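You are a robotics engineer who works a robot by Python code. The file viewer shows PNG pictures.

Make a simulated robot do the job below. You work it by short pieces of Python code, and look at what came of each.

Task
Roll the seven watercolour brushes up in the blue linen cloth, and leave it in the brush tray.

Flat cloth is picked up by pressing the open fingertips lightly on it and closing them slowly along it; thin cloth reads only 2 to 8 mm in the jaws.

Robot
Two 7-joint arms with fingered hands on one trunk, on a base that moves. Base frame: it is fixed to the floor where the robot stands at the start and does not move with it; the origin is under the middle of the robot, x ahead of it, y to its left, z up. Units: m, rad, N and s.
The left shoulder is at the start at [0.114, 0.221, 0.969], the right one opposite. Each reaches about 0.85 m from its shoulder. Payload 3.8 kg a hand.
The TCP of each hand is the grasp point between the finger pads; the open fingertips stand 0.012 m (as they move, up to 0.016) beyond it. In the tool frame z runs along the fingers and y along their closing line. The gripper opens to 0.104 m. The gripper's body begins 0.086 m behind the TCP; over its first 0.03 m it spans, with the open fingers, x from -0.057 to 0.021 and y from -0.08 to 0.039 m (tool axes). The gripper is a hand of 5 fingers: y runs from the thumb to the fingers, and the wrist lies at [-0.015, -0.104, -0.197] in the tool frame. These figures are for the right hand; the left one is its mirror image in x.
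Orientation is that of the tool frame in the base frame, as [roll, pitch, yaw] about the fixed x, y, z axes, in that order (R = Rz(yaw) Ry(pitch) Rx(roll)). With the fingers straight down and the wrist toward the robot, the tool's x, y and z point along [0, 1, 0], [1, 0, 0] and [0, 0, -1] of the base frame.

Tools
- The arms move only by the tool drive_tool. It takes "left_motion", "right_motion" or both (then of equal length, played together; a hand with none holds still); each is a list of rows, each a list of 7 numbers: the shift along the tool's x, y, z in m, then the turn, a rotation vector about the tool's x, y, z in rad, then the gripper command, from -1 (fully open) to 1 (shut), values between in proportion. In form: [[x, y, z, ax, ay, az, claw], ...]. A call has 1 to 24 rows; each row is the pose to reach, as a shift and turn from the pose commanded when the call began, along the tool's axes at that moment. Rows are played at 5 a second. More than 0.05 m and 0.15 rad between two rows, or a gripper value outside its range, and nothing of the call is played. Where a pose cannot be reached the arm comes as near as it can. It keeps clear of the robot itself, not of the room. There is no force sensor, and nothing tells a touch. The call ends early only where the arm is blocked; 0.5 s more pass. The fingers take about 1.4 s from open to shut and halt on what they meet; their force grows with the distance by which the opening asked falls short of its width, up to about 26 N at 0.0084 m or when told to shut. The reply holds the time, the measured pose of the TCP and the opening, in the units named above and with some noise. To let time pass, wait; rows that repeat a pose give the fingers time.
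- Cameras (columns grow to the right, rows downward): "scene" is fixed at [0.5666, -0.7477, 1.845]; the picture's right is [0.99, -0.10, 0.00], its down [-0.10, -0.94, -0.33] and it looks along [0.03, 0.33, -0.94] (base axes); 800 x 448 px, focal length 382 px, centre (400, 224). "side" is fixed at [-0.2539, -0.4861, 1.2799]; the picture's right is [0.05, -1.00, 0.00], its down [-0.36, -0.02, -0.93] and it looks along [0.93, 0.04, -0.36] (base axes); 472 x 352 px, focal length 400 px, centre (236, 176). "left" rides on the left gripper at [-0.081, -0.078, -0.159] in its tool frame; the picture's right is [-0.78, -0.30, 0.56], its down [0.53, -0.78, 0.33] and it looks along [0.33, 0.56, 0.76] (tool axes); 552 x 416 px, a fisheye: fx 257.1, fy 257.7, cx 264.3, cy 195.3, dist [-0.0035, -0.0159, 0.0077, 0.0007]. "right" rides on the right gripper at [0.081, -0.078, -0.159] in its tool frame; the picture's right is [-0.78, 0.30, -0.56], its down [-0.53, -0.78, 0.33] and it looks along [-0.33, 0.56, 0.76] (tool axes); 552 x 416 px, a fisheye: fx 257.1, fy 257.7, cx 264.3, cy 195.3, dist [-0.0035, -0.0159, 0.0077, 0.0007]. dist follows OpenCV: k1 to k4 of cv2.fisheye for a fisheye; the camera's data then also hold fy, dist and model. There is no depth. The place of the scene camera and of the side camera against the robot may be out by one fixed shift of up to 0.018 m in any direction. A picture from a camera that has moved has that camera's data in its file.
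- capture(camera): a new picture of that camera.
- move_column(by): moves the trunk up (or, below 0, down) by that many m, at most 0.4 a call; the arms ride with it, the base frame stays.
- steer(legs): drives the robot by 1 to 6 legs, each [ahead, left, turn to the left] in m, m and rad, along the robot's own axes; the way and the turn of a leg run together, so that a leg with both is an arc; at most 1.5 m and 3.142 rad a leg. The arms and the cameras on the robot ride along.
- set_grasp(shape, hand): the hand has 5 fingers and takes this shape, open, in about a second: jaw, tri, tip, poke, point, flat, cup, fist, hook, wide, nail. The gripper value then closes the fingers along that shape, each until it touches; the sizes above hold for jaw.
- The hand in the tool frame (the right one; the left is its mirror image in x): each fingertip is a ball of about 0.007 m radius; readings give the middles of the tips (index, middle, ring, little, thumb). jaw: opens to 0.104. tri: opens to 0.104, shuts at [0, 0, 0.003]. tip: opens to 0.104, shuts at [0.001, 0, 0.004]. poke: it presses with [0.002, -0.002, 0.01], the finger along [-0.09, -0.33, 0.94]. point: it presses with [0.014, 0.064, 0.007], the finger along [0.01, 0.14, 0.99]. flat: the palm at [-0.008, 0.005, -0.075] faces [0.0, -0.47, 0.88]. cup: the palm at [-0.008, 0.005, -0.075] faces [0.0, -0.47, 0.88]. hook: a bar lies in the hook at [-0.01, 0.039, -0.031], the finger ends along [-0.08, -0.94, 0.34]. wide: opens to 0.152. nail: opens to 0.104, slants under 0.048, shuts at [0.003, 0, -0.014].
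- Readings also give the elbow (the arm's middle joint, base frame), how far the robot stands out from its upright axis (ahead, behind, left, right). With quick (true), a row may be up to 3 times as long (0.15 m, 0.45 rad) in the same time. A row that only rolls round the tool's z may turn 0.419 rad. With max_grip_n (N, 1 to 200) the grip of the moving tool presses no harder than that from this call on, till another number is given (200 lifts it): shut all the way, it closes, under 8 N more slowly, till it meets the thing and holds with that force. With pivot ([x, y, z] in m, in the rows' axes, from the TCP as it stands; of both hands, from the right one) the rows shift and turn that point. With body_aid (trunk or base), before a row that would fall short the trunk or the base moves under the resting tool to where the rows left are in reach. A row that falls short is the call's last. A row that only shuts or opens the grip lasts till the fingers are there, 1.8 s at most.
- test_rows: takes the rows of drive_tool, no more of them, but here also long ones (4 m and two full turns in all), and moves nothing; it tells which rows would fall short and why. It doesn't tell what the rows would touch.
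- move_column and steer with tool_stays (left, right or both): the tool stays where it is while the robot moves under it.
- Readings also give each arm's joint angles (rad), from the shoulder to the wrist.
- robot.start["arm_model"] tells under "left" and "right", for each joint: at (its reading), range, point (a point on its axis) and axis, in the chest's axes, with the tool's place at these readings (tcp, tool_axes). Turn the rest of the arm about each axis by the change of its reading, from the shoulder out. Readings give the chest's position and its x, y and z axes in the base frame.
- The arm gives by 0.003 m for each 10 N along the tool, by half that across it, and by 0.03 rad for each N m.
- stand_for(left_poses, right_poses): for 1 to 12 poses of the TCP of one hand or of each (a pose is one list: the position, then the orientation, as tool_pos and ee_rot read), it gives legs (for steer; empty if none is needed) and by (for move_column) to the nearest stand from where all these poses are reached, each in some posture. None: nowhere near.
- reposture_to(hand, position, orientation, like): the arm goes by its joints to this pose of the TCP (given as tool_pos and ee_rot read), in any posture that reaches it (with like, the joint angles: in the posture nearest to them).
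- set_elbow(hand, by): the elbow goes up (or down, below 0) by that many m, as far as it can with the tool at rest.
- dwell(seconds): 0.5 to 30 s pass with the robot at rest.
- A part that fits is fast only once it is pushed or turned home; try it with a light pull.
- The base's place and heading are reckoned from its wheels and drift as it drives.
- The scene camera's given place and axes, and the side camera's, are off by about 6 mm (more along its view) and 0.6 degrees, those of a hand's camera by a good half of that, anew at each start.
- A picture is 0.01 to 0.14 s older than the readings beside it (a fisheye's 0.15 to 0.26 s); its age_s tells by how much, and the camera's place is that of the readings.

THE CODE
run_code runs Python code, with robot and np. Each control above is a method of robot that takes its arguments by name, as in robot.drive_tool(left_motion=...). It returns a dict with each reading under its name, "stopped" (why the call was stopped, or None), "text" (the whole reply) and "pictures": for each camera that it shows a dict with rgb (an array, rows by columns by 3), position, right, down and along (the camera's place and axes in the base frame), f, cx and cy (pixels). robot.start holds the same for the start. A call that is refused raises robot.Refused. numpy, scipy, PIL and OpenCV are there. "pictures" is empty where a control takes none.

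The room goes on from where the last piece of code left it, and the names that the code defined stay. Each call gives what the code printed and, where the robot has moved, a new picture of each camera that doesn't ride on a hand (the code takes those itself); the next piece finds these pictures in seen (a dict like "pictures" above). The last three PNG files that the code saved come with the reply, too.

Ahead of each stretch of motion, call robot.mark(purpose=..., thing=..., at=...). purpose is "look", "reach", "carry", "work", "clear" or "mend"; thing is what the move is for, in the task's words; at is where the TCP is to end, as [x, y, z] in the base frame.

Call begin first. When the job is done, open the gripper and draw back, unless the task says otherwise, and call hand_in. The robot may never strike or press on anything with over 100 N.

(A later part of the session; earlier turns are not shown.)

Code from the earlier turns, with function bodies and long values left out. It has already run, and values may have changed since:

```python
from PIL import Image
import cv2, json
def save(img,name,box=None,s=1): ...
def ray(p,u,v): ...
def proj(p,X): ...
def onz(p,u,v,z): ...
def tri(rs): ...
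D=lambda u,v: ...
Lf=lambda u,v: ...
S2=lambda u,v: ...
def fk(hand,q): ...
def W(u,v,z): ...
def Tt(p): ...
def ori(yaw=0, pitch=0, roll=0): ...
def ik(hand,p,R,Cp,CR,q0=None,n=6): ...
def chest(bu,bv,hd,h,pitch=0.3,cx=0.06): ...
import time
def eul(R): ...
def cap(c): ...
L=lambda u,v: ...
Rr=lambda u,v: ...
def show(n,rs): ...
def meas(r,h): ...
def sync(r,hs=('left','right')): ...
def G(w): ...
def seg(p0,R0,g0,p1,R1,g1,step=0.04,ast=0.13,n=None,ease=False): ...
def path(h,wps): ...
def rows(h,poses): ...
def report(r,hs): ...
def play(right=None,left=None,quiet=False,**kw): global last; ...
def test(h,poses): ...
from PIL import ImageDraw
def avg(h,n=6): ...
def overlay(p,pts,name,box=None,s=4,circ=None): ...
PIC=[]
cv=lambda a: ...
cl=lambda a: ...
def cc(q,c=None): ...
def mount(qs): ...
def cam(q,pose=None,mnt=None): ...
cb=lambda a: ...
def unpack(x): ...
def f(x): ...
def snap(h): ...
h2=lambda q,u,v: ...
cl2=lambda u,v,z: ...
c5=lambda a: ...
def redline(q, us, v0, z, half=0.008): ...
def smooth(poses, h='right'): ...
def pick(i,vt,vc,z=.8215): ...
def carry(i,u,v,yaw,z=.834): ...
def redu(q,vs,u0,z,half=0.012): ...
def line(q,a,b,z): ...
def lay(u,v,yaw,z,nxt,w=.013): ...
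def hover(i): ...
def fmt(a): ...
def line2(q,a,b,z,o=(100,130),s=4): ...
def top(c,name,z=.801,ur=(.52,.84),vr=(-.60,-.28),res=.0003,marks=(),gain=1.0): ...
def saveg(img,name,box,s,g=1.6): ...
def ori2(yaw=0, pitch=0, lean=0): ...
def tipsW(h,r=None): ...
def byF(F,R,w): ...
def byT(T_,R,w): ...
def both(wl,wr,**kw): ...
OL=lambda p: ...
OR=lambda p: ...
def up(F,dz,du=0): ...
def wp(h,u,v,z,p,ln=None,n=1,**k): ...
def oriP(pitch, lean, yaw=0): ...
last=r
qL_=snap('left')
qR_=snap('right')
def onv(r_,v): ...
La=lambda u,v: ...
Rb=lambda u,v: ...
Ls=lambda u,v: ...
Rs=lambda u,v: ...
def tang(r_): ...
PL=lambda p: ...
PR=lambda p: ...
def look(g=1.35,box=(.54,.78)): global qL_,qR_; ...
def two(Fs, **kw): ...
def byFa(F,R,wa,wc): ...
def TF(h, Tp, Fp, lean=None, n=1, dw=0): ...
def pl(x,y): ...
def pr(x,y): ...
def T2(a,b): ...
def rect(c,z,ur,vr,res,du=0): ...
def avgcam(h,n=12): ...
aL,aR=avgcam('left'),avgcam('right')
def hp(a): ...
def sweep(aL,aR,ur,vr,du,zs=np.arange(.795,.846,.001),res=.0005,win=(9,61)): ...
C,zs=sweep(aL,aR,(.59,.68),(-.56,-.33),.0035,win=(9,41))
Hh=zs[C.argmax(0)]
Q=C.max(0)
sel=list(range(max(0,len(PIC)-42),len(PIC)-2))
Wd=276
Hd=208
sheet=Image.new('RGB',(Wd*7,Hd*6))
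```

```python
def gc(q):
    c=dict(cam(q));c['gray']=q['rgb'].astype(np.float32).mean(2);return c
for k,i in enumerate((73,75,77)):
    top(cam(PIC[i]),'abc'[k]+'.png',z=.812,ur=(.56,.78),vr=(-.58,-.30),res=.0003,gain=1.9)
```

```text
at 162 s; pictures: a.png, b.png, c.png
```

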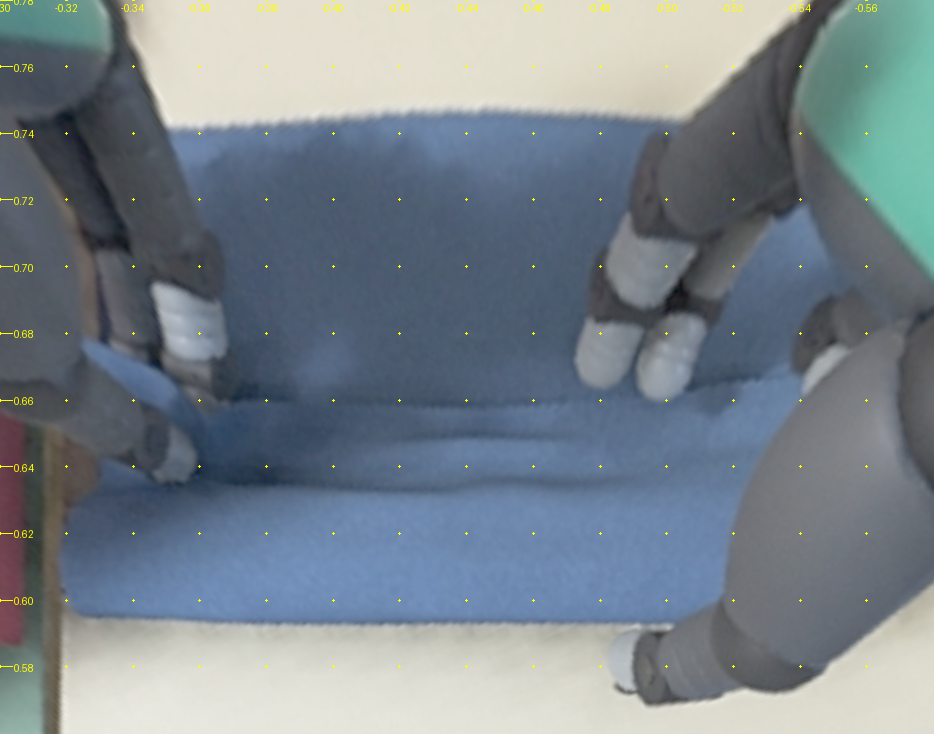

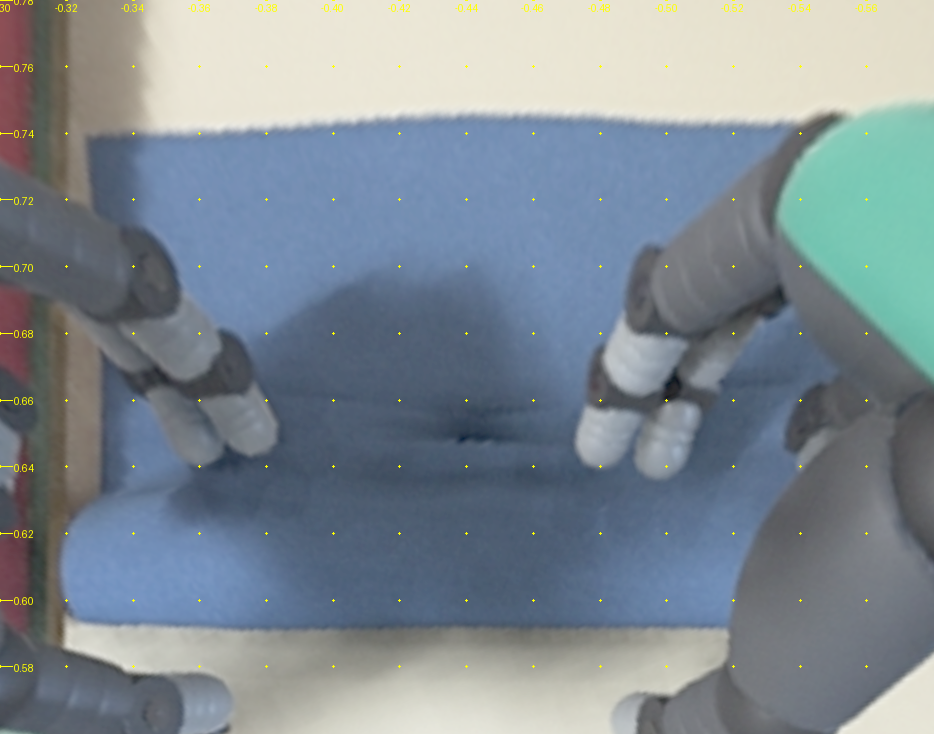

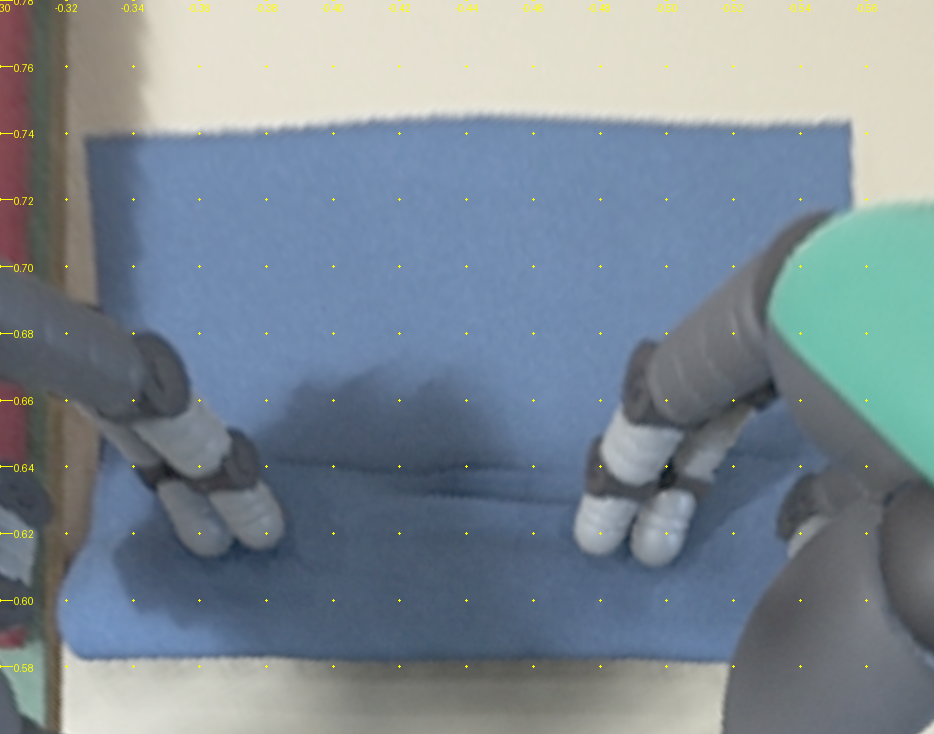

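```python
res=.0004
def H(c,z,ur,vr): 
    a=rect(c,z,ur,vr,res);return (cv2.GaussianBlur(a,(0,0),1.0)-cv2.GaussianBlur(a,(0,0),4)).astype(np.float32)
for (nm,cn) in (('R',aR),('L',aL)):
  for (u0,u1,zt) in ((.626,.642,.82),(.612,.628,.822)):
    tpl=H(cn,zt,(u0,u1),(-.47,-.395))
    out=[]
    for i in (69,71,72,73,74,75,76,77,78,79):
        c=gc(PIC[i]);best=None
        for z in (.812,.817,.822,.827):
            img=H(c,z,(.58,.68),(-.49,-.375))
            for ang in (-6,-4,-2,0,2,4,6):
                M=cv2.getRotationMatrix2D((img.shape[1]/2,img.shape[0]/2),ang,1);im2=cv2.warpAffine(img,M,img.shape[::-1])
                m=cv2.matchTemplate(im2,tpl,cv2.TM_CCOEFF_NORMED);iy,ix=np.unravel_index(m.argmax(),m.shape)
                if best is None or m.max()>best[0]: best=(round(float(m.max()),2),z,ang,round(.68-iy*res-u1,4),round(-.375-ix*res+.395,4))
        out.append((i,best))
    print(nm,u0,u1,out)
```

```text
R 0.626 0.642 [(69, (0.39, 0.827, -4, np.float64(-0.01), np.float64(0.0008))), (71, (0.44, 0.822, -4, np.float64(-0.008), np.float64(0.004))), (72, (0.39, 0.817, -4, np.float64(-0.0096), np.float64(0.0036))), (73, (0.29, 0.812, -4, np.float64(-0.0068), np.float64(-0.0052))), (74, (0.34, 0.817, -4, np.float64(-0.0116), np.float64(0.0036))), (75, (0.38, 0.822, -4, np.float64(-0.0088), np.float64(0.0028))), (76, (0.36, 0.822, -6, np.float64(-0.0336), np.float64(0.0048))), (77, (0.36, 0.827, -4, np.float64(-0.0324), np.float64(0.0036))), (78, (0.41, 0.827, -4, np.float64(-0.0292), np.float64(0.0028))), (79, (0.37, 0.812, 4, np.float64(-0.0456), np.float64(0.0088)))]
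R 0.612 0.628 [(69, (0.62, 0.822, -4, np.float64(-0.0092), np.float64(0.0036))), (71, (0.66, 0.827, -4, np.float64(-0.0072), np.float64(0.0024))), (72, (0.71, 0.817, -4, np.float64(-0.0088), np.float64(0.0044))), (73, (0.69, 0.822, -4, np.float64(-0.0068), np.float64(0.0036))), (74, (0.55, 0.817, -4, np.float64(-0.0112), np.float64(0.004))), (75, (0.59, 0.822, -4, np.float64(-0.0084), np.float64(0.0036))), (76, (0.4, 0.817, -4, np.float64(-0.0316), np.float64(0.004))), (77, (0.41, 0.822, -4, np.float64(-0.0308), np.float64(0.0048))), (78, (0.19, 0.817, -6, np.float64(-0.0132), np.float64(-0.0032))), (79, (0.25, 0.827, 6, np.float64(0.028), np.float64(-0.0036)))]
L 0.626 0.642 [(69, (0.36, 0.827, -4, np.float64(-0.0072), np.float64(0.002))), (71, (0.33, 0.812, -6, np.float64(-0.0072), np.float64(0.0))), (72, (0.3, 0.827, 2, np.float64(0.0296), np.float64(0.0196))), (73, (0.25, 0.812, -6, np.float64(-0.0052), np.float64(-0.0004))), (74, (0.37, 0.827, -6, np.float64(0.036), np.float64(0.0056))), (75, (0.34, 0.812, 4, np.float64(0.0132), np.float64(0.0128))), (76, (0.41, 0.827, -6, np.float64(0.01), np.float64(0.0076))), (77, (0.32, 0.827, 6, np.float64(-0.0244), np.float64(0.002))), (78, (0.38, 0.817, 0, np.float64(0.0252), np.float64(0.0072))), (79, (0.41, 0.822, 0, np.float64(-0.046), np.float64(0.02)))]
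L 0.612 0.628 [(69, (0.47, 0.827, -4, np.float64(-0.0068), np.float64(0.0016))), (71, (0.48, 0.827, -6, np.float64(-0.0048), np.float64(0.0032))), (72, (0.58, 0.822, -4, np.float64(-0.0068), np.float64(0.0044))), (73, (0.5, 0.827, -4, np.float64(-0.0064), np.float64(0.0028))), (74, (0.49, 0.822, -6, np.float64(-0.01), np.float64(0.0052))), (75, (0.5, 0.827, -4, np.float64(-0.0076), np.float64(0.0028))), (76, (0.46, 0.822, -4, np.float64(-0.0312), np.float64(0.0048))), (77, (0.45, 0.827, -4, np.float64(-0.03), np.float64(0.0044))), (78, (0.27, 0.822, 0, np.float64(0.0256), np.float64(-0.0112))), (79, (0.26, 0.812, 6, np.float64(0.0428), np.float64(-0.0044)))]
at 162 s; pictures: none, as the robot has not moved
```

```python
print(last['left_fingertips'],last['right_fingertips'])
VL,VR=-.399,-.473;LE=.43
def TP(h,u,z,pitch,w,n=1,v=None):
    v=(VL if h=='left' else VR) if v is None else v
    return dict(byT((u,v,z),oriP(pitch,-LE if h=='left' else LE),w),n=n)
def thumbs(P,dr=0,dl=0):
    return [TP('left',p[0]+dl,*p[1:]) for p in P],[TP('right',p[0]+dr,*p[1:]) for p in P]
P=[(.622,.839,.20,.052,1),(.606,.839,.12,.062,2),(.598,.832,.08,.066,1),(.601,.8268,.06,.066,1),(.612,.8262,.05,.066,1),(.632,.826,.05,.066,2)]
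wl,wr=thumbs(P,dr=-.003)
wl[0]=TP('left',*P[0],v=-.384);wr[0]=TP('right',*P[0],v=-.483)
wl[0]['R']=oriP(.20,-.36);wr[0]['R']=oriP(.20,.36)
for h,w,sx in (('left',wl,1),('right',wr,-1)):
    test(h,path(h,w))
    for d in w: print(h,Tt(d['p']).round(4),'cam',Tt(d['p']+d['R']@np.array([-sx*.081,-.078,-.159])).round(3),'mid',Tt(d['p']+d['R']@np.array([sx*.009,(1-d['g'])*.026+.007,.004])).round(4))
```

```text
[[-0.0075, 0.0286, 0.0042], [0.0084, 0.0289, 0.0037], [0.0253, -0.0068, -0.0551], [0.0371, -0.009, -0.0628], [0.0, -0.03, 0.003]] [[0.009, 0.0303, 0.0042], [-0.0085, 0.03, 0.0045], [-0.0251, -0.0078, -0.0545], [-0.036, -0.0087, -0.0623], [-0.0002, -0.0308, 0.0029]]
every row is in reach
left fingertips at the last pose, as now bent (base frame): [[0.602, -0.544, 0.824], [0.605, -0.529, 0.817], [0.58, -0.483, 0.866], [0.582, -0.47, 0.868], [0.546, -0.524, 0.825]]
left [ 0.6548 -0.383   0.8347] cam [ 0.614 -0.403  1.024] mid [ 0.6858 -0.3759  0.8213]
left [ 0.644  -0.398   0.8367] cam [ 0.588 -0.405  1.023] mid [ 0.6808 -0.3914  0.8248]
left [ 0.6381 -0.398   0.8311] cam [ 0.575 -0.405  1.015] mid [ 0.6773 -0.3914  0.8205]
left [ 0.6411 -0.398   0.8267] cam [ 0.574 -0.405  1.009] mid [ 0.6805 -0.3914  0.8169]
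left [ 0.6521 -0.398   0.8265] cam [ 0.583 -0.405  1.008] mid [ 0.6916 -0.3914  0.8171]
left [ 0.6721 -0.398   0.8263] cam [ 0.603 -0.405  1.008] mid [ 0.7116 -0.3914  0.8169]
every row is in reach
right fingertips at the last pose, as now bent (base frame): [[0.585, -0.6, 0.825], [0.581, -0.616, 0.817], [0.539, -0.647, 0.866], [0.535, -0.66, 0.868], [0.523, -0.596, 0.825]]
right [ 0.6548 -0.484   0.8347] cam [ 0.614 -0.464  1.024] mid [ 0.6858 -0.4911  0.8213]
right [ 0.641  -0.474   0.8367] cam [ 0.585 -0.467  1.023] mid [ 0.6778 -0.4806  0.8248]
right [ 0.6351 -0.474   0.8311] cam [ 0.572 -0.467  1.015] mid [ 0.6743 -0.4806  0.8205]
right [ 0.6381 -0.474   0.8267] cam [ 0.571 -0.467  1.009] mid [ 0.6775 -0.4806  0.8169]
right [ 0.6491 -0.474   0.8265] cam [ 0.58  -0.467  1.008] mid [ 0.6886 -0.4806  0.8171]
right [ 0.6691 -0.474   0.8263] cam [ 0.6   -0.467  1.008] mid [ 0.7086 -0.4806  0.8169]
at 162 s; pictures: scene, side
```

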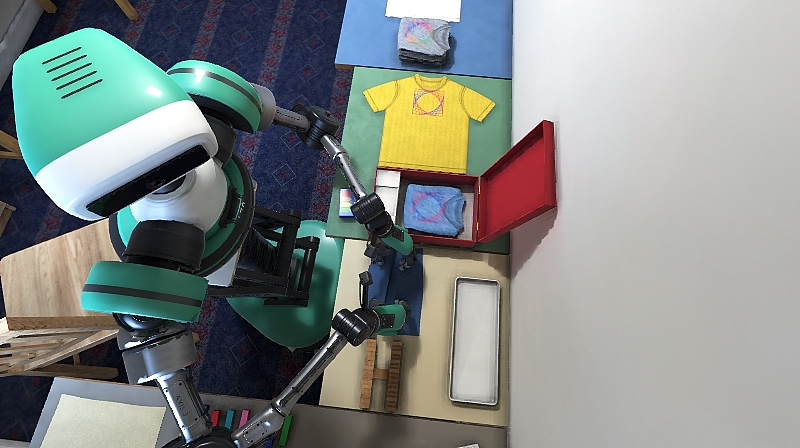

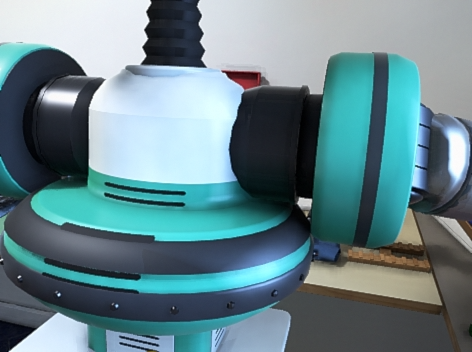

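```python
robot.mark(purpose='work',thing='blue linen cloth with the seven brushes',at=[float(x) for x in wr[-1]['p']])
r=both(wl,wr)
def look2(ur=(.56,.78),z=.82,g=1.7):
    global qL_,qR_
    time.sleep(.4)
    qL_=snap('left');qR_=snap('right')
    top(cam(qL_),'a.png',z=z,ur=ur,vr=(-.59,-.30),res=.00028,gain=g)
    top(cam(qR_),'b.png',z=z,ur=ur,vr=(-.59,-.30),res=.00028,gain=g)
    top(cap('scene'),'c.png',ur=ur,vr=(-.59,-.30),res=.0004,gain=1.4)
look2()
```

```text
right t 164.0 at [ 0.6651 -0.4769  0.8275] err [-0.004  -0.0028  0.0012] rot err [0.005 0.005 0.006] w 0.0662 q [1.087, 1.134, -1.388, 2.126, 0.738, -0.775, 1.354] elbow [ 0.37 -0.83  1.08]
left t 164.0 at [ 0.6741 -0.3989  0.824 ] err [ 0.002  -0.0009 -0.0023] rot err [0.005 0.006 0.001] w 0.065 q [0.611, 0.417, -0.901, 1.967, 0.316, -1.276, 1.21] elbow [ 0.41 -0.03  0.92]
left tips [[0.711, -0.4076, 0.8244], [0.7117, -0.3916, 0.8177], [0.6299, -0.3991, 0.8258]] [[-0.0088, 0.039, 0.0039], [0.0085, 0.04, 0.0033], [0.0, -0.0421, 0.0028]]
right tips [[0.71, -0.4636, 0.824], [0.7082, -0.4799, 0.8173], [0.6272, -0.4717, 0.8259]] [[0.0094, 0.041, 0.0045], [-0.0082, 0.0395, 0.0039], [0.0011, -0.0418, 0.0032]]
at 164 s; pictures: scene, side, a.png, b.png, c.png
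```

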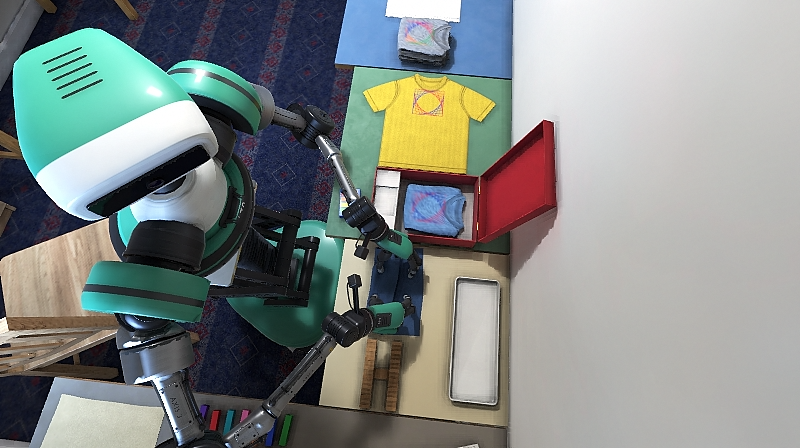

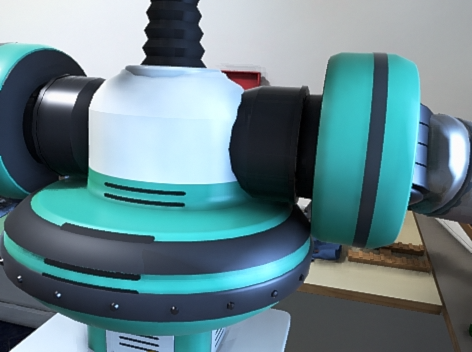

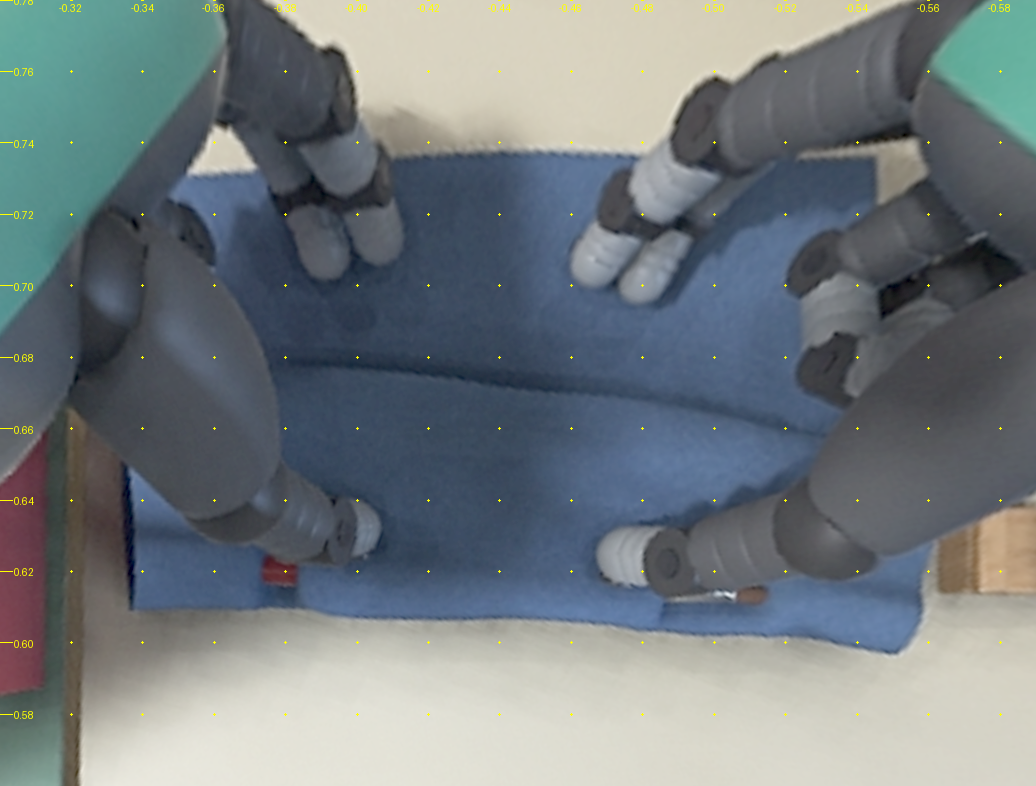

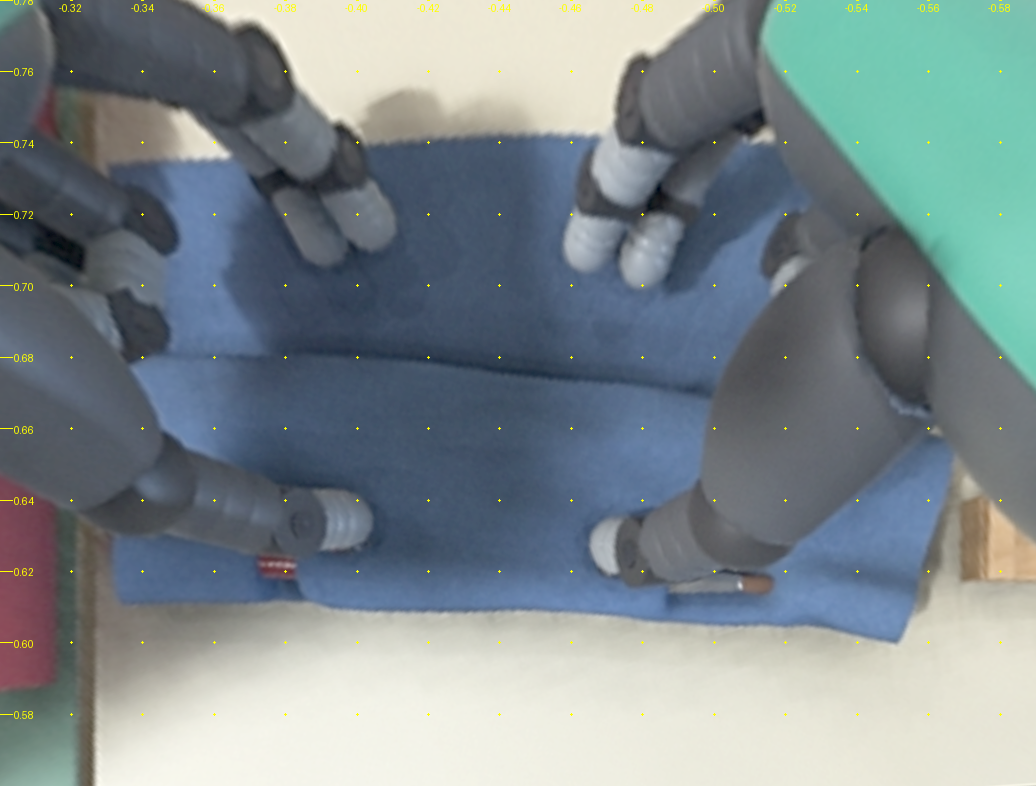

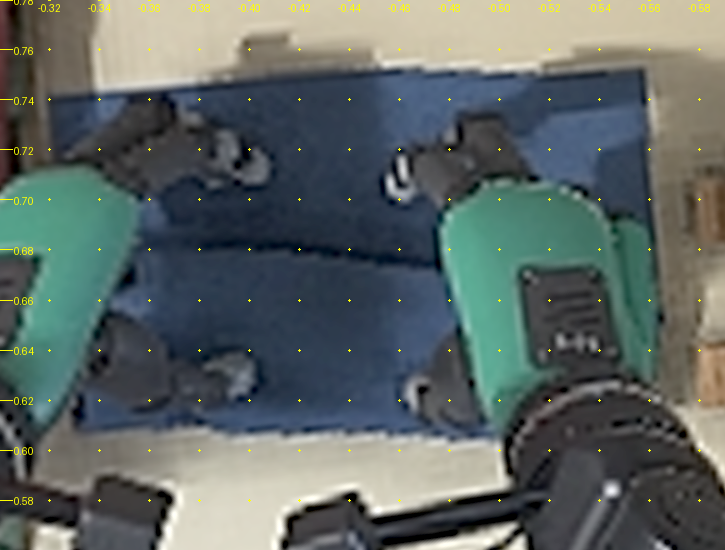

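```python
aL,aR=avgcam('left',16),avgcam('right',16)
def patchmatch(aL,aR,u,v,hu=.005,hv=.012,zs=np.arange(.796,.836,.001),dus=np.arange(0,.0066,.0005),res=.0004):
    best=(-1,)
    for z in zs:
        A=rect(aL,z,(u-hu-.003,u+hu+.003),(v-hv-.003,v+hv+.003),res);A=(cv2.GaussianBlur(A,(0,0),1.)-cv2.GaussianBlur(A,(0,0),3.5))
        B=rect(aR,z,(u-hu-.003,u+hu+.010),(v-hv-.003,v+hv+.003),res);B=(cv2.GaussianBlur(B,(0,0),1.)-cv2.GaussianBlur(B,(0,0),3.5))
        A=A-A.mean(1,keepdims=True);B=B-B.mean(1,keepdims=True)
        k=7;m=cv2.matchTemplate(B[k:-k,k:-k].astype(np.float32),A[k:-k,k:-k].astype(np.float32),cv2.TM_CCOEFF_NORMED)
        if m.max()>best[0]: best=(float(m.max()),z,.007-int(m.argmax()//m.shape[1])*res)
    return best
for u in list(np.arange(.612,.682,.005))+[.69,.70,.72]:
    print('%.3f'%u,' | '.join('z%5.1f du%.1f (%.2f)'%((b[1]-.8)*1000,b[2]*1000,b[0]) for b in [patchmatch(aL,aR,u,v,hu=.003,hv=.016) for v in (-.425,-.445,-.485)]))
q=cap('side');saveg(q['rgb'],'c.png',(300,220,380,290),12,1.5)
saveg(aR['rgb'],'a.png',(50,130,352,360),4,2.0);saveg(aL['rgb'],'b.png',(220,130,520,345),4,2.0)
```

```text
0.612 z 22.0 du2.2 (0.79) | z 21.0 du2.6 (0.75) | z 17.0 du3.0 (0.52)
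0.617 z 22.0 du2.2 (0.76) | z 22.0 du2.2 (0.75) | z 23.0 du2.2 (0.30)
0.622 z 21.0 du2.6 (0.77) | z 21.0 du2.6 (0.71) | z 21.0 du1.0 (0.22)
0.627 z 20.0 du2.6 (0.72) | z 21.0 du2.6 (0.57) | z 35.0 du7.0 (0.26)
0.632 z 22.0 du2.2 (0.38) | z 22.0 du3.0 (0.70) | z 24.0 du3.0 (0.25)
0.637 z 23.0 du2.6 (0.65) | z 22.0 du3.0 (0.58) | z 24.0 du3.4 (0.43)
0.642 z 22.0 du2.6 (0.69) | z 22.0 du3.0 (0.67) | z 30.0 du5.8 (0.27)
0.647 z 22.0 du3.0 (0.62) | z 22.0 du3.0 (0.73) | z 21.0 du3.4 (0.38)
0.652 z 22.0 du3.0 (0.75) | z 22.0 du3.0 (0.78) | z 22.0 du3.4 (0.45)
0.657 z 20.0 du3.0 (0.58) | z 20.0 du3.0 (0.58) | z 35.0 du4.6 (0.58)
0.662 z 35.0 du4.2 (0.67) | z 35.0 du3.8 (0.80) | z 34.0 du4.6 (0.80)
0.667 z 31.0 du3.8 (0.90) | z 26.0 du3.8 (0.89) | z 17.0 du3.8 (0.89)
0.672 z 17.0 du3.4 (0.93) | z 14.0 du3.4 (0.89) | z  3.0 du3.4 (0.86)
0.677 z 16.0 du3.4 (0.92) | z  7.0 du3.4 (0.87) | z  1.0 du3.4 (0.86)
0.682 z -1.0 du3.0 (0.91) | z -2.0 du3.0 (0.83) | z  3.0 du3.8 (0.67)
0.690 z  6.0 du3.4 (0.57) | z 33.0 du5.0 (0.60) | z  3.0 du4.2 (0.39)
0.700 z 31.0 du2.6 (0.65) | z 25.0 du3.8 (0.94) | z 18.0 du4.6 (0.68)
0.720 z 25.0 du0.2 (0.70) | z -3.0 du1.8 (0.28) | z 15.0 du3.0 (0.30)
at 164 s; pictures: c.png, a.png, b.png
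```

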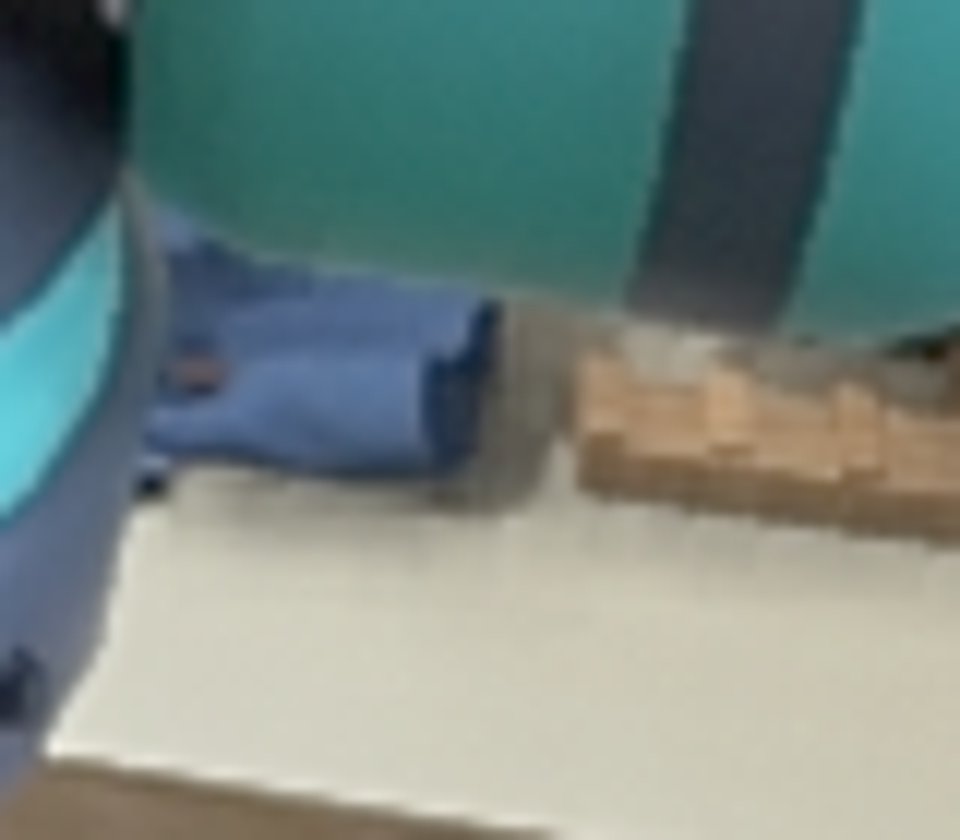

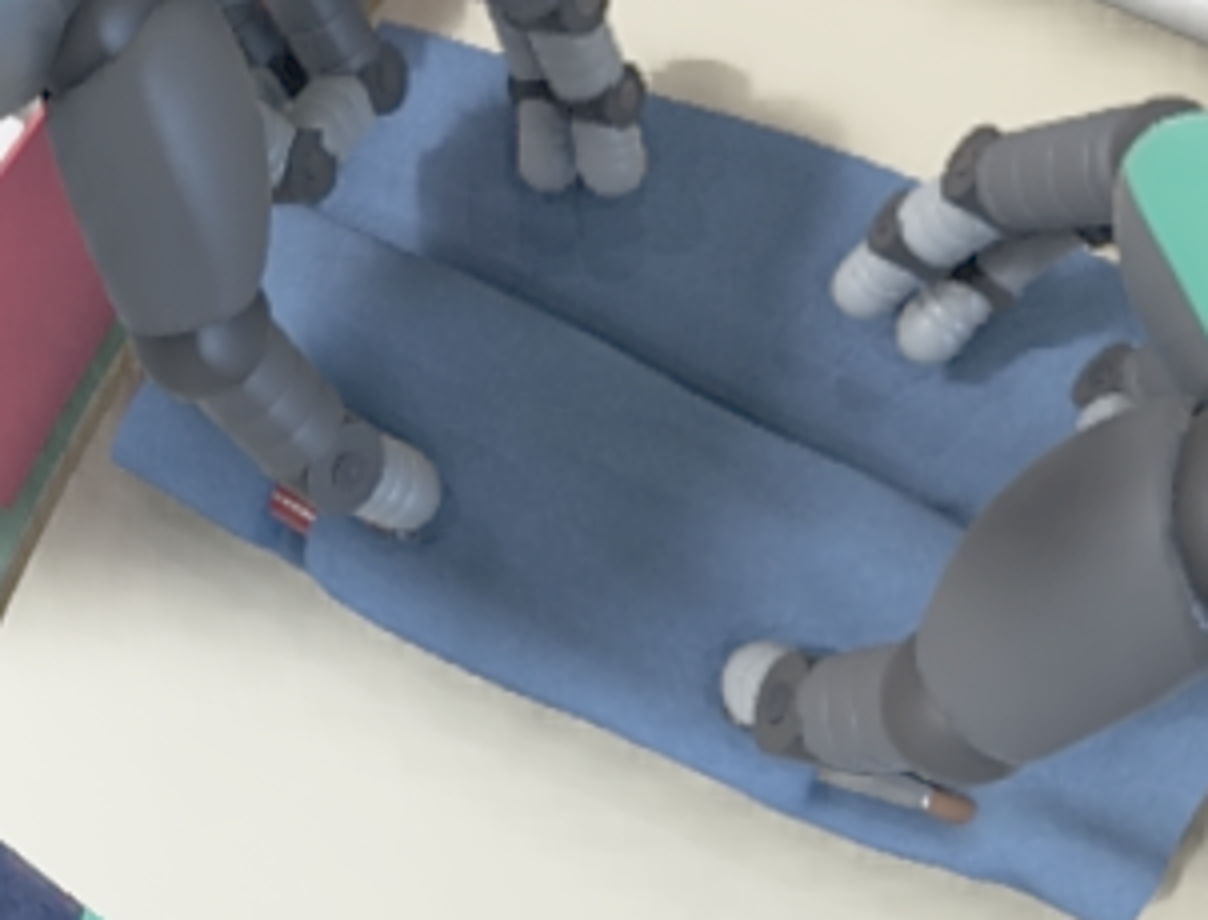

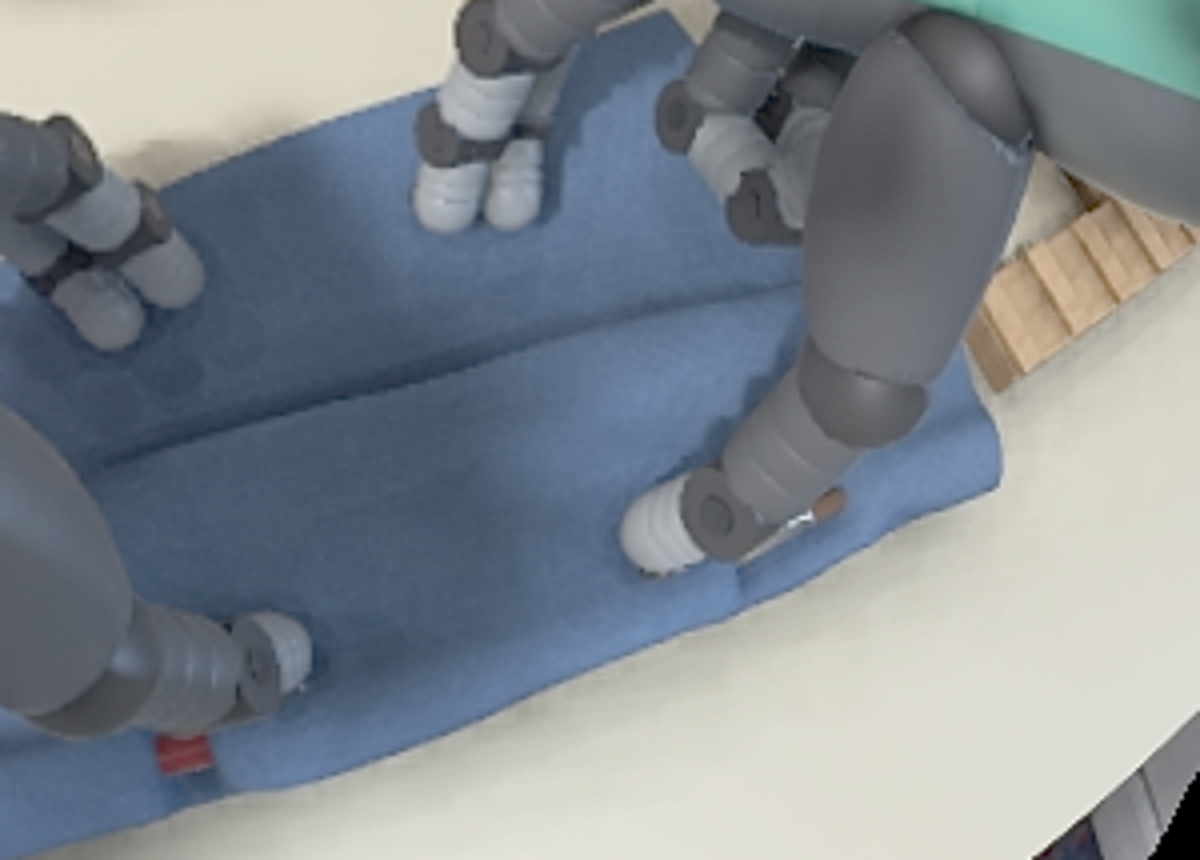

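```python
res=.0004
c=gc(PIC[77]);img=H(c,.801,(.65,.742),(-.47,-.345));tpl=H(c,.801,(.715,.738),(-.44,-.37))
m=cv2.matchTemplate(img,tpl,cv2.TM_CCOEFF_NORMED)
from scipy.ndimage import maximum_filter
pk=np.argwhere((m==maximum_filter(m,9)));pk=sorted(pk,key=lambda p:-m[tuple(p)])[:6]
print([(round(float(m[tuple(p)]),2),round(.742-p[0]*res-.738,4),round(-.345-p[1]*res+.37,4)) for p in pk])
# present top against picture 73 and 77, strip by strip
for (u0,u1) in ((.612,.626),(.632,.646),(.644,.658),(.654,.666)):
    tpl=H(aR,.822,(u0,u1),(-.465,-.41));out=[]
    for i in (73,77,87):
        c=gc(PIC[i]);best=(-1,)
        for z in (.807,.812,.817,.822):
            img=H(c,z,(.58,.68),(-.485,-.39))
            for ang in (-6,-4,-2,0,2):
                M=cv2.getRotationMatrix2D((img.shape[1]/2,img.shape[0]/2),ang,1);im2=cv2.warpAffine(img,M,img.shape[::-1])
                a=im2-im2.mean(1,keepdims=True);t=tpl-tpl.mean(1,keepdims=True)
                mm=cv2.matchTemplate(a,t,cv2.TM_CCOEFF_NORMED);iy,ix=np.unravel_index(mm.argmax(),mm.shape)
                if mm.max()>best[0]: best=(round(float(mm.max()),2),z,ang,float(round(.68-iy*res-u1,4)),float(round(-.39-ix*res+.41,4)))
        out.append((i,best))
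    print(u0,u1,out)
for c,nm in ((aL,'a.png'),(aR,'b.png')):
    a=rect(c,.812,(.63,.70),(-.55,-.33),.0002);lo,hi=np.percentile(a[100:250,300:900],(0.5,99.5))
    Image.fromarray(np.clip((a-lo)/(hi-lo)*255,0,255).astype(np.uint8)).save(nm)
```

```text
[(0.96, np.float64(0.0), np.float64(0.0002)), (0.15, np.float64(-0.0536), np.float64(0.005)), (0.14, np.float64(-0.0212), np.float64(-0.0182)), (0.14, np.float64(-0.028), np.float64(0.0098)), (0.14, np.float64(-0.0284), np.float64(0.0006)), (0.13, np.float64(-0.0032), np.float64(0.0202))]
0.612 0.626 [(73, (0.38, 0.822, 0, 0.0408, -0.0068)), (77, (0.37, 0.807, -4, -0.0024, -0.006)), (87, (0.32, 0.807, -2, 0.0056, -0.016))]
0.632 0.646 [(73, (0.49, 0.822, -4, -0.0268, 0.0028)), (77, (0.41, 0.812, -6, 0.0092, -0.0156)), (87, (0.44, 0.822, 0, -0.0204, -0.0004))]
0.644 0.658 [(73, (0.27, 0.812, 0, -0.0208, 0.01)), (77, (0.39, 0.822, -4, -0.05, 0.0044)), (87, (0.53, 0.822, 0, -0.0196, -0.0))]
0.654 0.666 [(73, (0.31, 0.812, -4, 0.0056, -0.0012)), (77, (0.34, 0.822, -6, -0.0504, 0.0048)), (87, (0.44, 0.822, 0, -0.0192, -0.0))]
at 164 s; pictures: a.png, b.png
```

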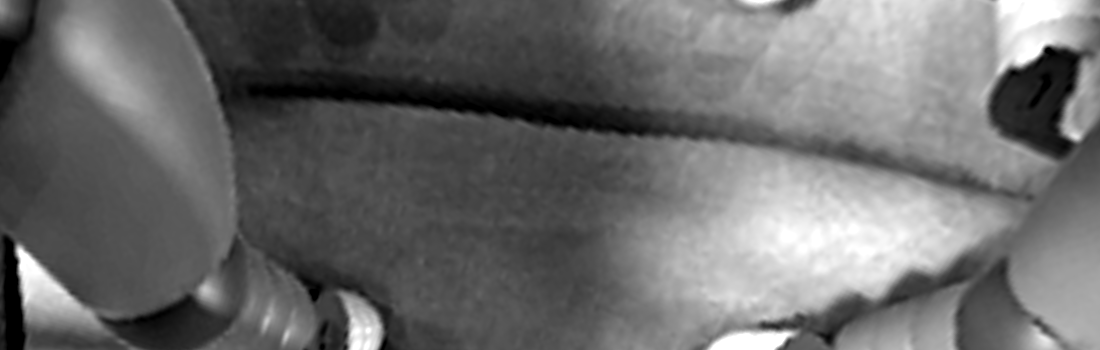

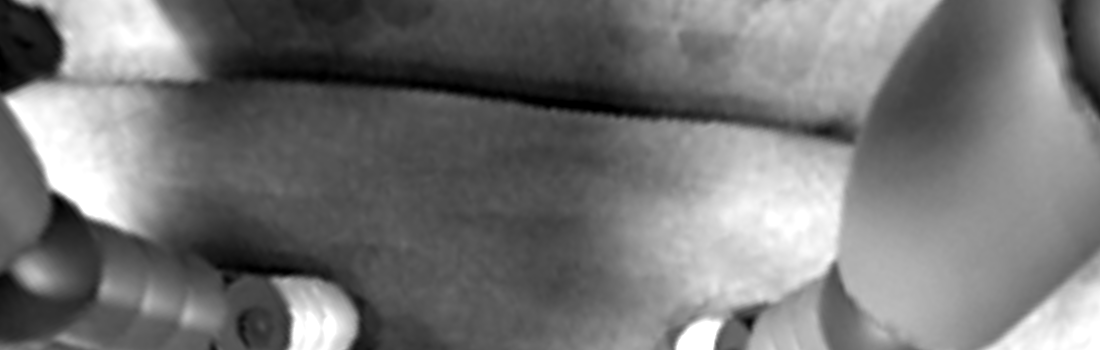

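```python
def MP(h,u,z,pitch,w,n=1,v=None,le=None,g=None):
    # pose by the middle fingertip (u,z); v is that of the thumb line
    s=1 if h=='left' else -1
    le=LE if le is None else le
    v=(VL if h=='left' else VR) if v is None else v
    R=oriP(pitch,-s*le);off=R@np.array([s*.0088,w/2+.007,.004]);o=Tt(off)
    return dict(p=W(u-o[0],v,z-o[2]),R=R,g=G(w) if g is None else g,n=n)
def tipsT(h,d,w=None):
    s=1 if h=='left' else -1;w=(1-d['g'])*.052 if w is None else w
    return [Tt(d['p']+d['R']@np.array(x)).round(4).tolist() for x in ((-s*.0088,w/2+.007,.004),(s*.0088,w/2+.007,.004),(0,-w/2-.007,.003))]
P=[(.713,.816,.18,.066,1),(.716,.811,.30,.066,1),(.717,.8068,.32,.066,1)]
wl=[MP('left',*p) for p in P]+[MP('left',.717+d,.8068,.32,.066) for d in (.008,.021,.035,.047,.053)]
wr=[MP('right',*p) for p in P]+[MP('right',.717+d,.8068,.32,.066) for d in (.0075,.02,.033,.044,.05)]
for h,w in (('left',wl),('right',wr)):
    print([tipsT(h,d) for d in (w[0],w[2],w[-1])])
robot.mark(purpose='mend',thing='blue linen cloth',at=[float(x) for x in wr[-1]['p']])
r=both(wl,wr)
look2((.60,.86),z=.81)
```

```text
[[[0.7143, -0.4087, 0.8232], [0.713, -0.3927, 0.816], [0.6351, -0.4003, 0.8348]], [[0.7193, -0.4087, 0.8138], [0.717, -0.3927, 0.8068], [0.6425, -0.4003, 0.8363]], [[0.7723, -0.4087, 0.8138], [0.77, -0.3927, 0.8068], [0.6955, -0.4003, 0.8363]]]
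[[[0.7143, -0.4633, 0.8232], [0.713, -0.4793, 0.816], [0.6351, -0.4717, 0.8348]], [[0.7193, -0.4633, 0.8138], [0.717, -0.4793, 0.8068], [0.6425, -0.4717, 0.8363]], [[0.7693, -0.4633, 0.8138], [0.767, -0.4793, 0.8068], [0.6925, -0.4717, 0.8363]]]
right t 166.5 at [ 0.7266 -0.4768  0.8278] err [-0.0047 -0.0038  0.0015] rot err [-0.002  0.004  0.008] w 0.066 q [1.244, 0.892, -1.372, 1.716, 1.257, -0.956, 1.005] elbow [ 0.43 -0.79  1.07]
left t 166.5 at [ 0.7328 -0.4002  0.8265] err [-0.0015 -0.0012  0.0002] rot err [-0.     0.001  0.004] w 0.0647 q [0.813, 0.255, -0.794, 1.566, 0.637, -1.377, 1.028] elbow [ 0.46 -0.08  0.95]
left tips [[0.7714, -0.4086, 0.8142], [0.7681, -0.3916, 0.809], [0.6944, -0.4008, 0.837]] [[-0.0088, 0.039, 0.0039], [0.0092, 0.0375, 0.0022], [-0.0006, -0.0413, 0.0029]]
right tips [[0.7702, -0.4626, 0.8133], [0.7666, -0.4788, 0.8073], [0.6928, -0.4723, 0.8364]] [[0.0094, 0.041, 0.0045], [-0.0082, 0.0395, 0.0039], [-0.0004, -0.0398, 0.0026]]
at 167 s; pictures: scene, side, a.png, b.png, c.png
```

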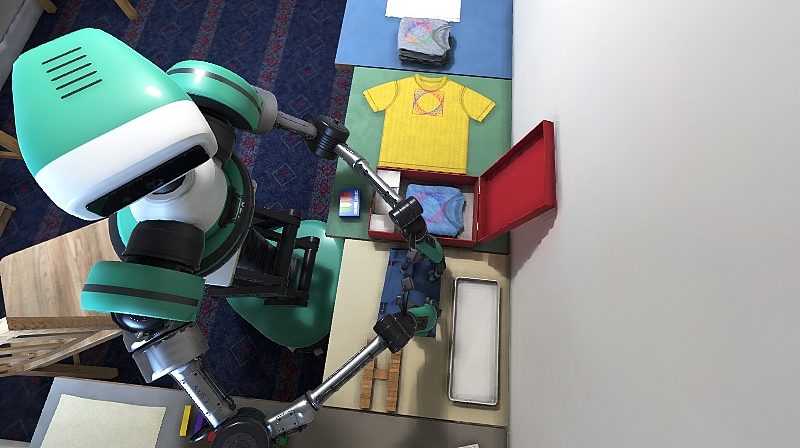

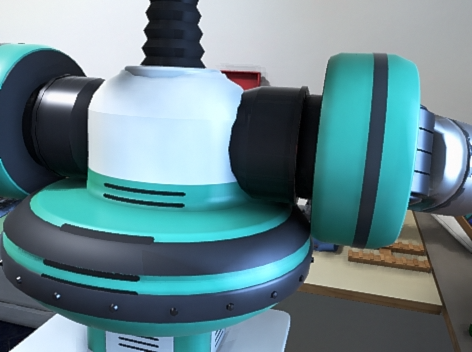

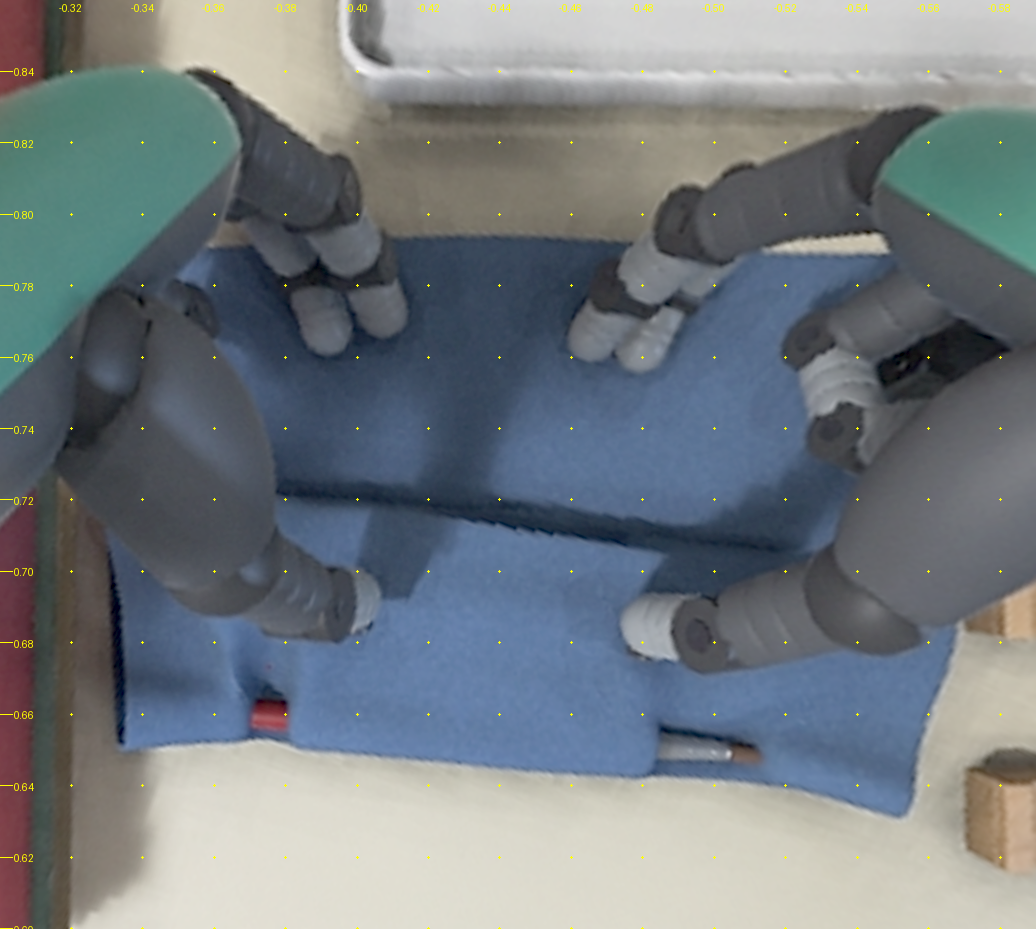

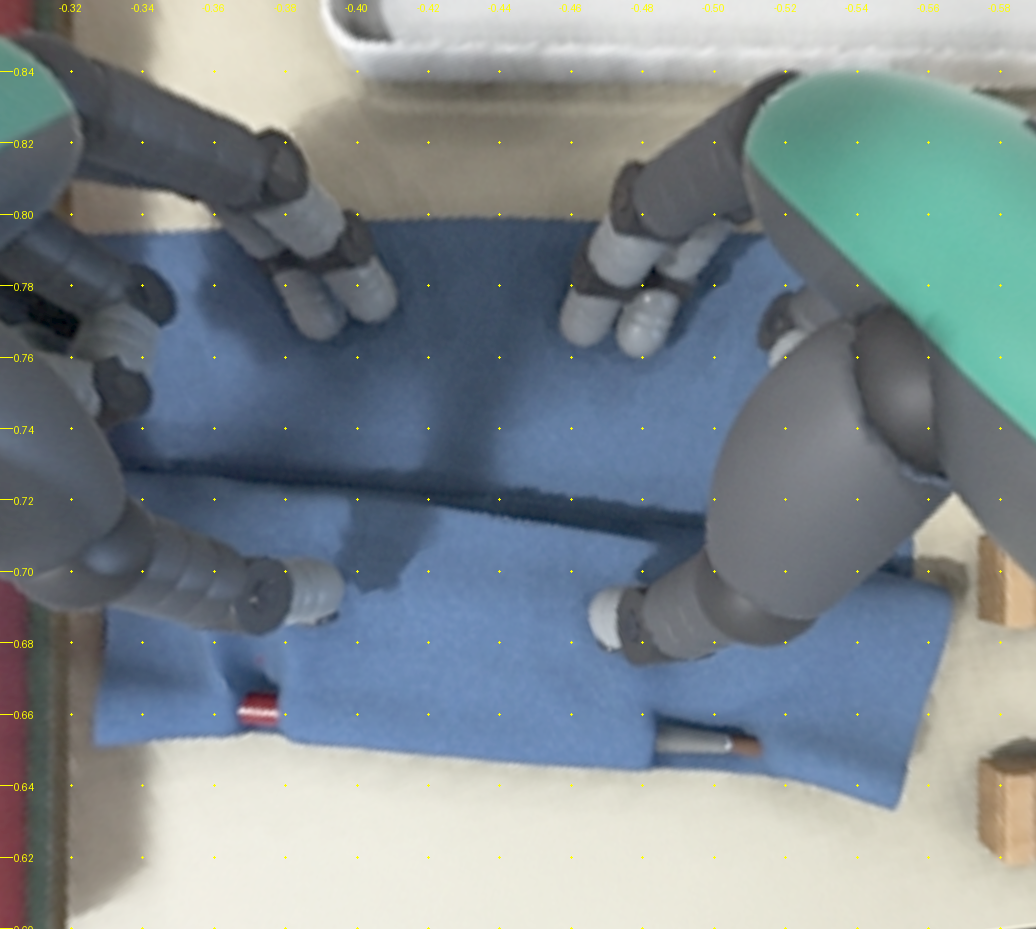

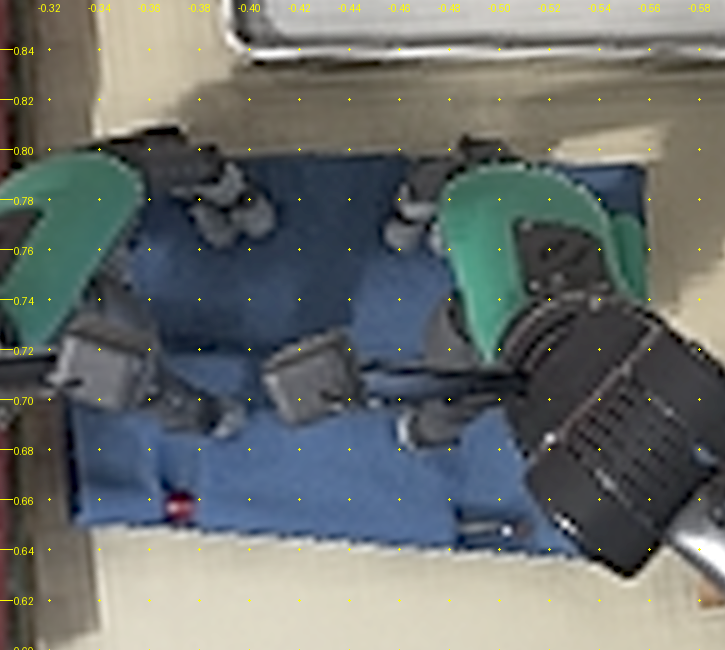

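```python
aL,aR=avgcam('left',12),avgcam('right',12)
saveg(aR['rgb'],'a.png',(50,150,400,400),3,1.7);saveg(aL['rgb'],'b.png',(200,130,520,360),3,1.7)
q=cap('side');saveg(q['rgb'],'c.png',(300,215,380,285),12,1.5)
for u in list(np.arange(.652,.722,.005)):
    print('%.3f'%u,' | '.join('z%5.1f du%.1f (%.2f)'%((b[1]-.8)*1000,b[2]*1000,b[0]) for b in [patchmatch(aL,aR,u,v,hu=.003,hv=.014) for v in (-.405,-.445,-.53)]))
```

```text
0.652 z 13.0 du1.8 (0.93) | z 17.0 du2.2 (0.93) | z 12.0 du2.2 (0.90)
0.657 z 20.0 du1.8 (0.93) | z 17.0 du1.8 (0.92) | z 12.0 du2.6 (0.92)
0.662 z 20.0 du1.8 (0.91) | z 18.0 du2.2 (0.92) | z 14.0 du2.6 (0.80)
0.667 z 19.0 du1.8 (0.90) | z 18.0 du2.2 (0.90) | z 16.0 du2.6 (0.75)
0.672 z 20.0 du2.2 (0.78) | z 19.0 du2.2 (0.83) | z 19.0 du2.6 (0.77)
0.677 z 21.0 du1.8 (0.58) | z 19.0 du2.2 (0.84) | z 24.0 du5.4 (0.23)
0.682 z 30.0 du3.4 (0.42) | z 21.0 du2.2 (0.73) | z 22.0 du0.2 (0.13)
0.687 z -2.0 du4.2 (0.28) | z 22.0 du2.2 (0.59) | z 13.0 du5.0 (0.21)
0.692 z 17.0 du3.0 (0.27) | z 23.0 du2.6 (0.78) | z 20.0 du1.8 (0.19)
0.697 z 18.0 du5.8 (0.43) | z 22.0 du2.6 (0.77) | z  6.0 du1.8 (0.22)
0.702 z 18.0 du5.4 (0.36) | z 21.0 du3.0 (0.79) | z  2.0 du1.8 (0.19)
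0.707 z 28.0 du1.4 (0.60) | z 22.0 du3.0 (0.93) | z  5.0 du0.6 (0.23)
0.712 z 27.0 du2.6 (0.71) | z 22.0 du3.0 (0.92) | z 19.0 du3.0 (0.19)
0.717 z 28.0 du3.0 (0.73) | z  7.0 du2.6 (0.72) | z 21.0 du0.2 (0.11)
at 167 s; pictures: a.png, b.png, c.png
```

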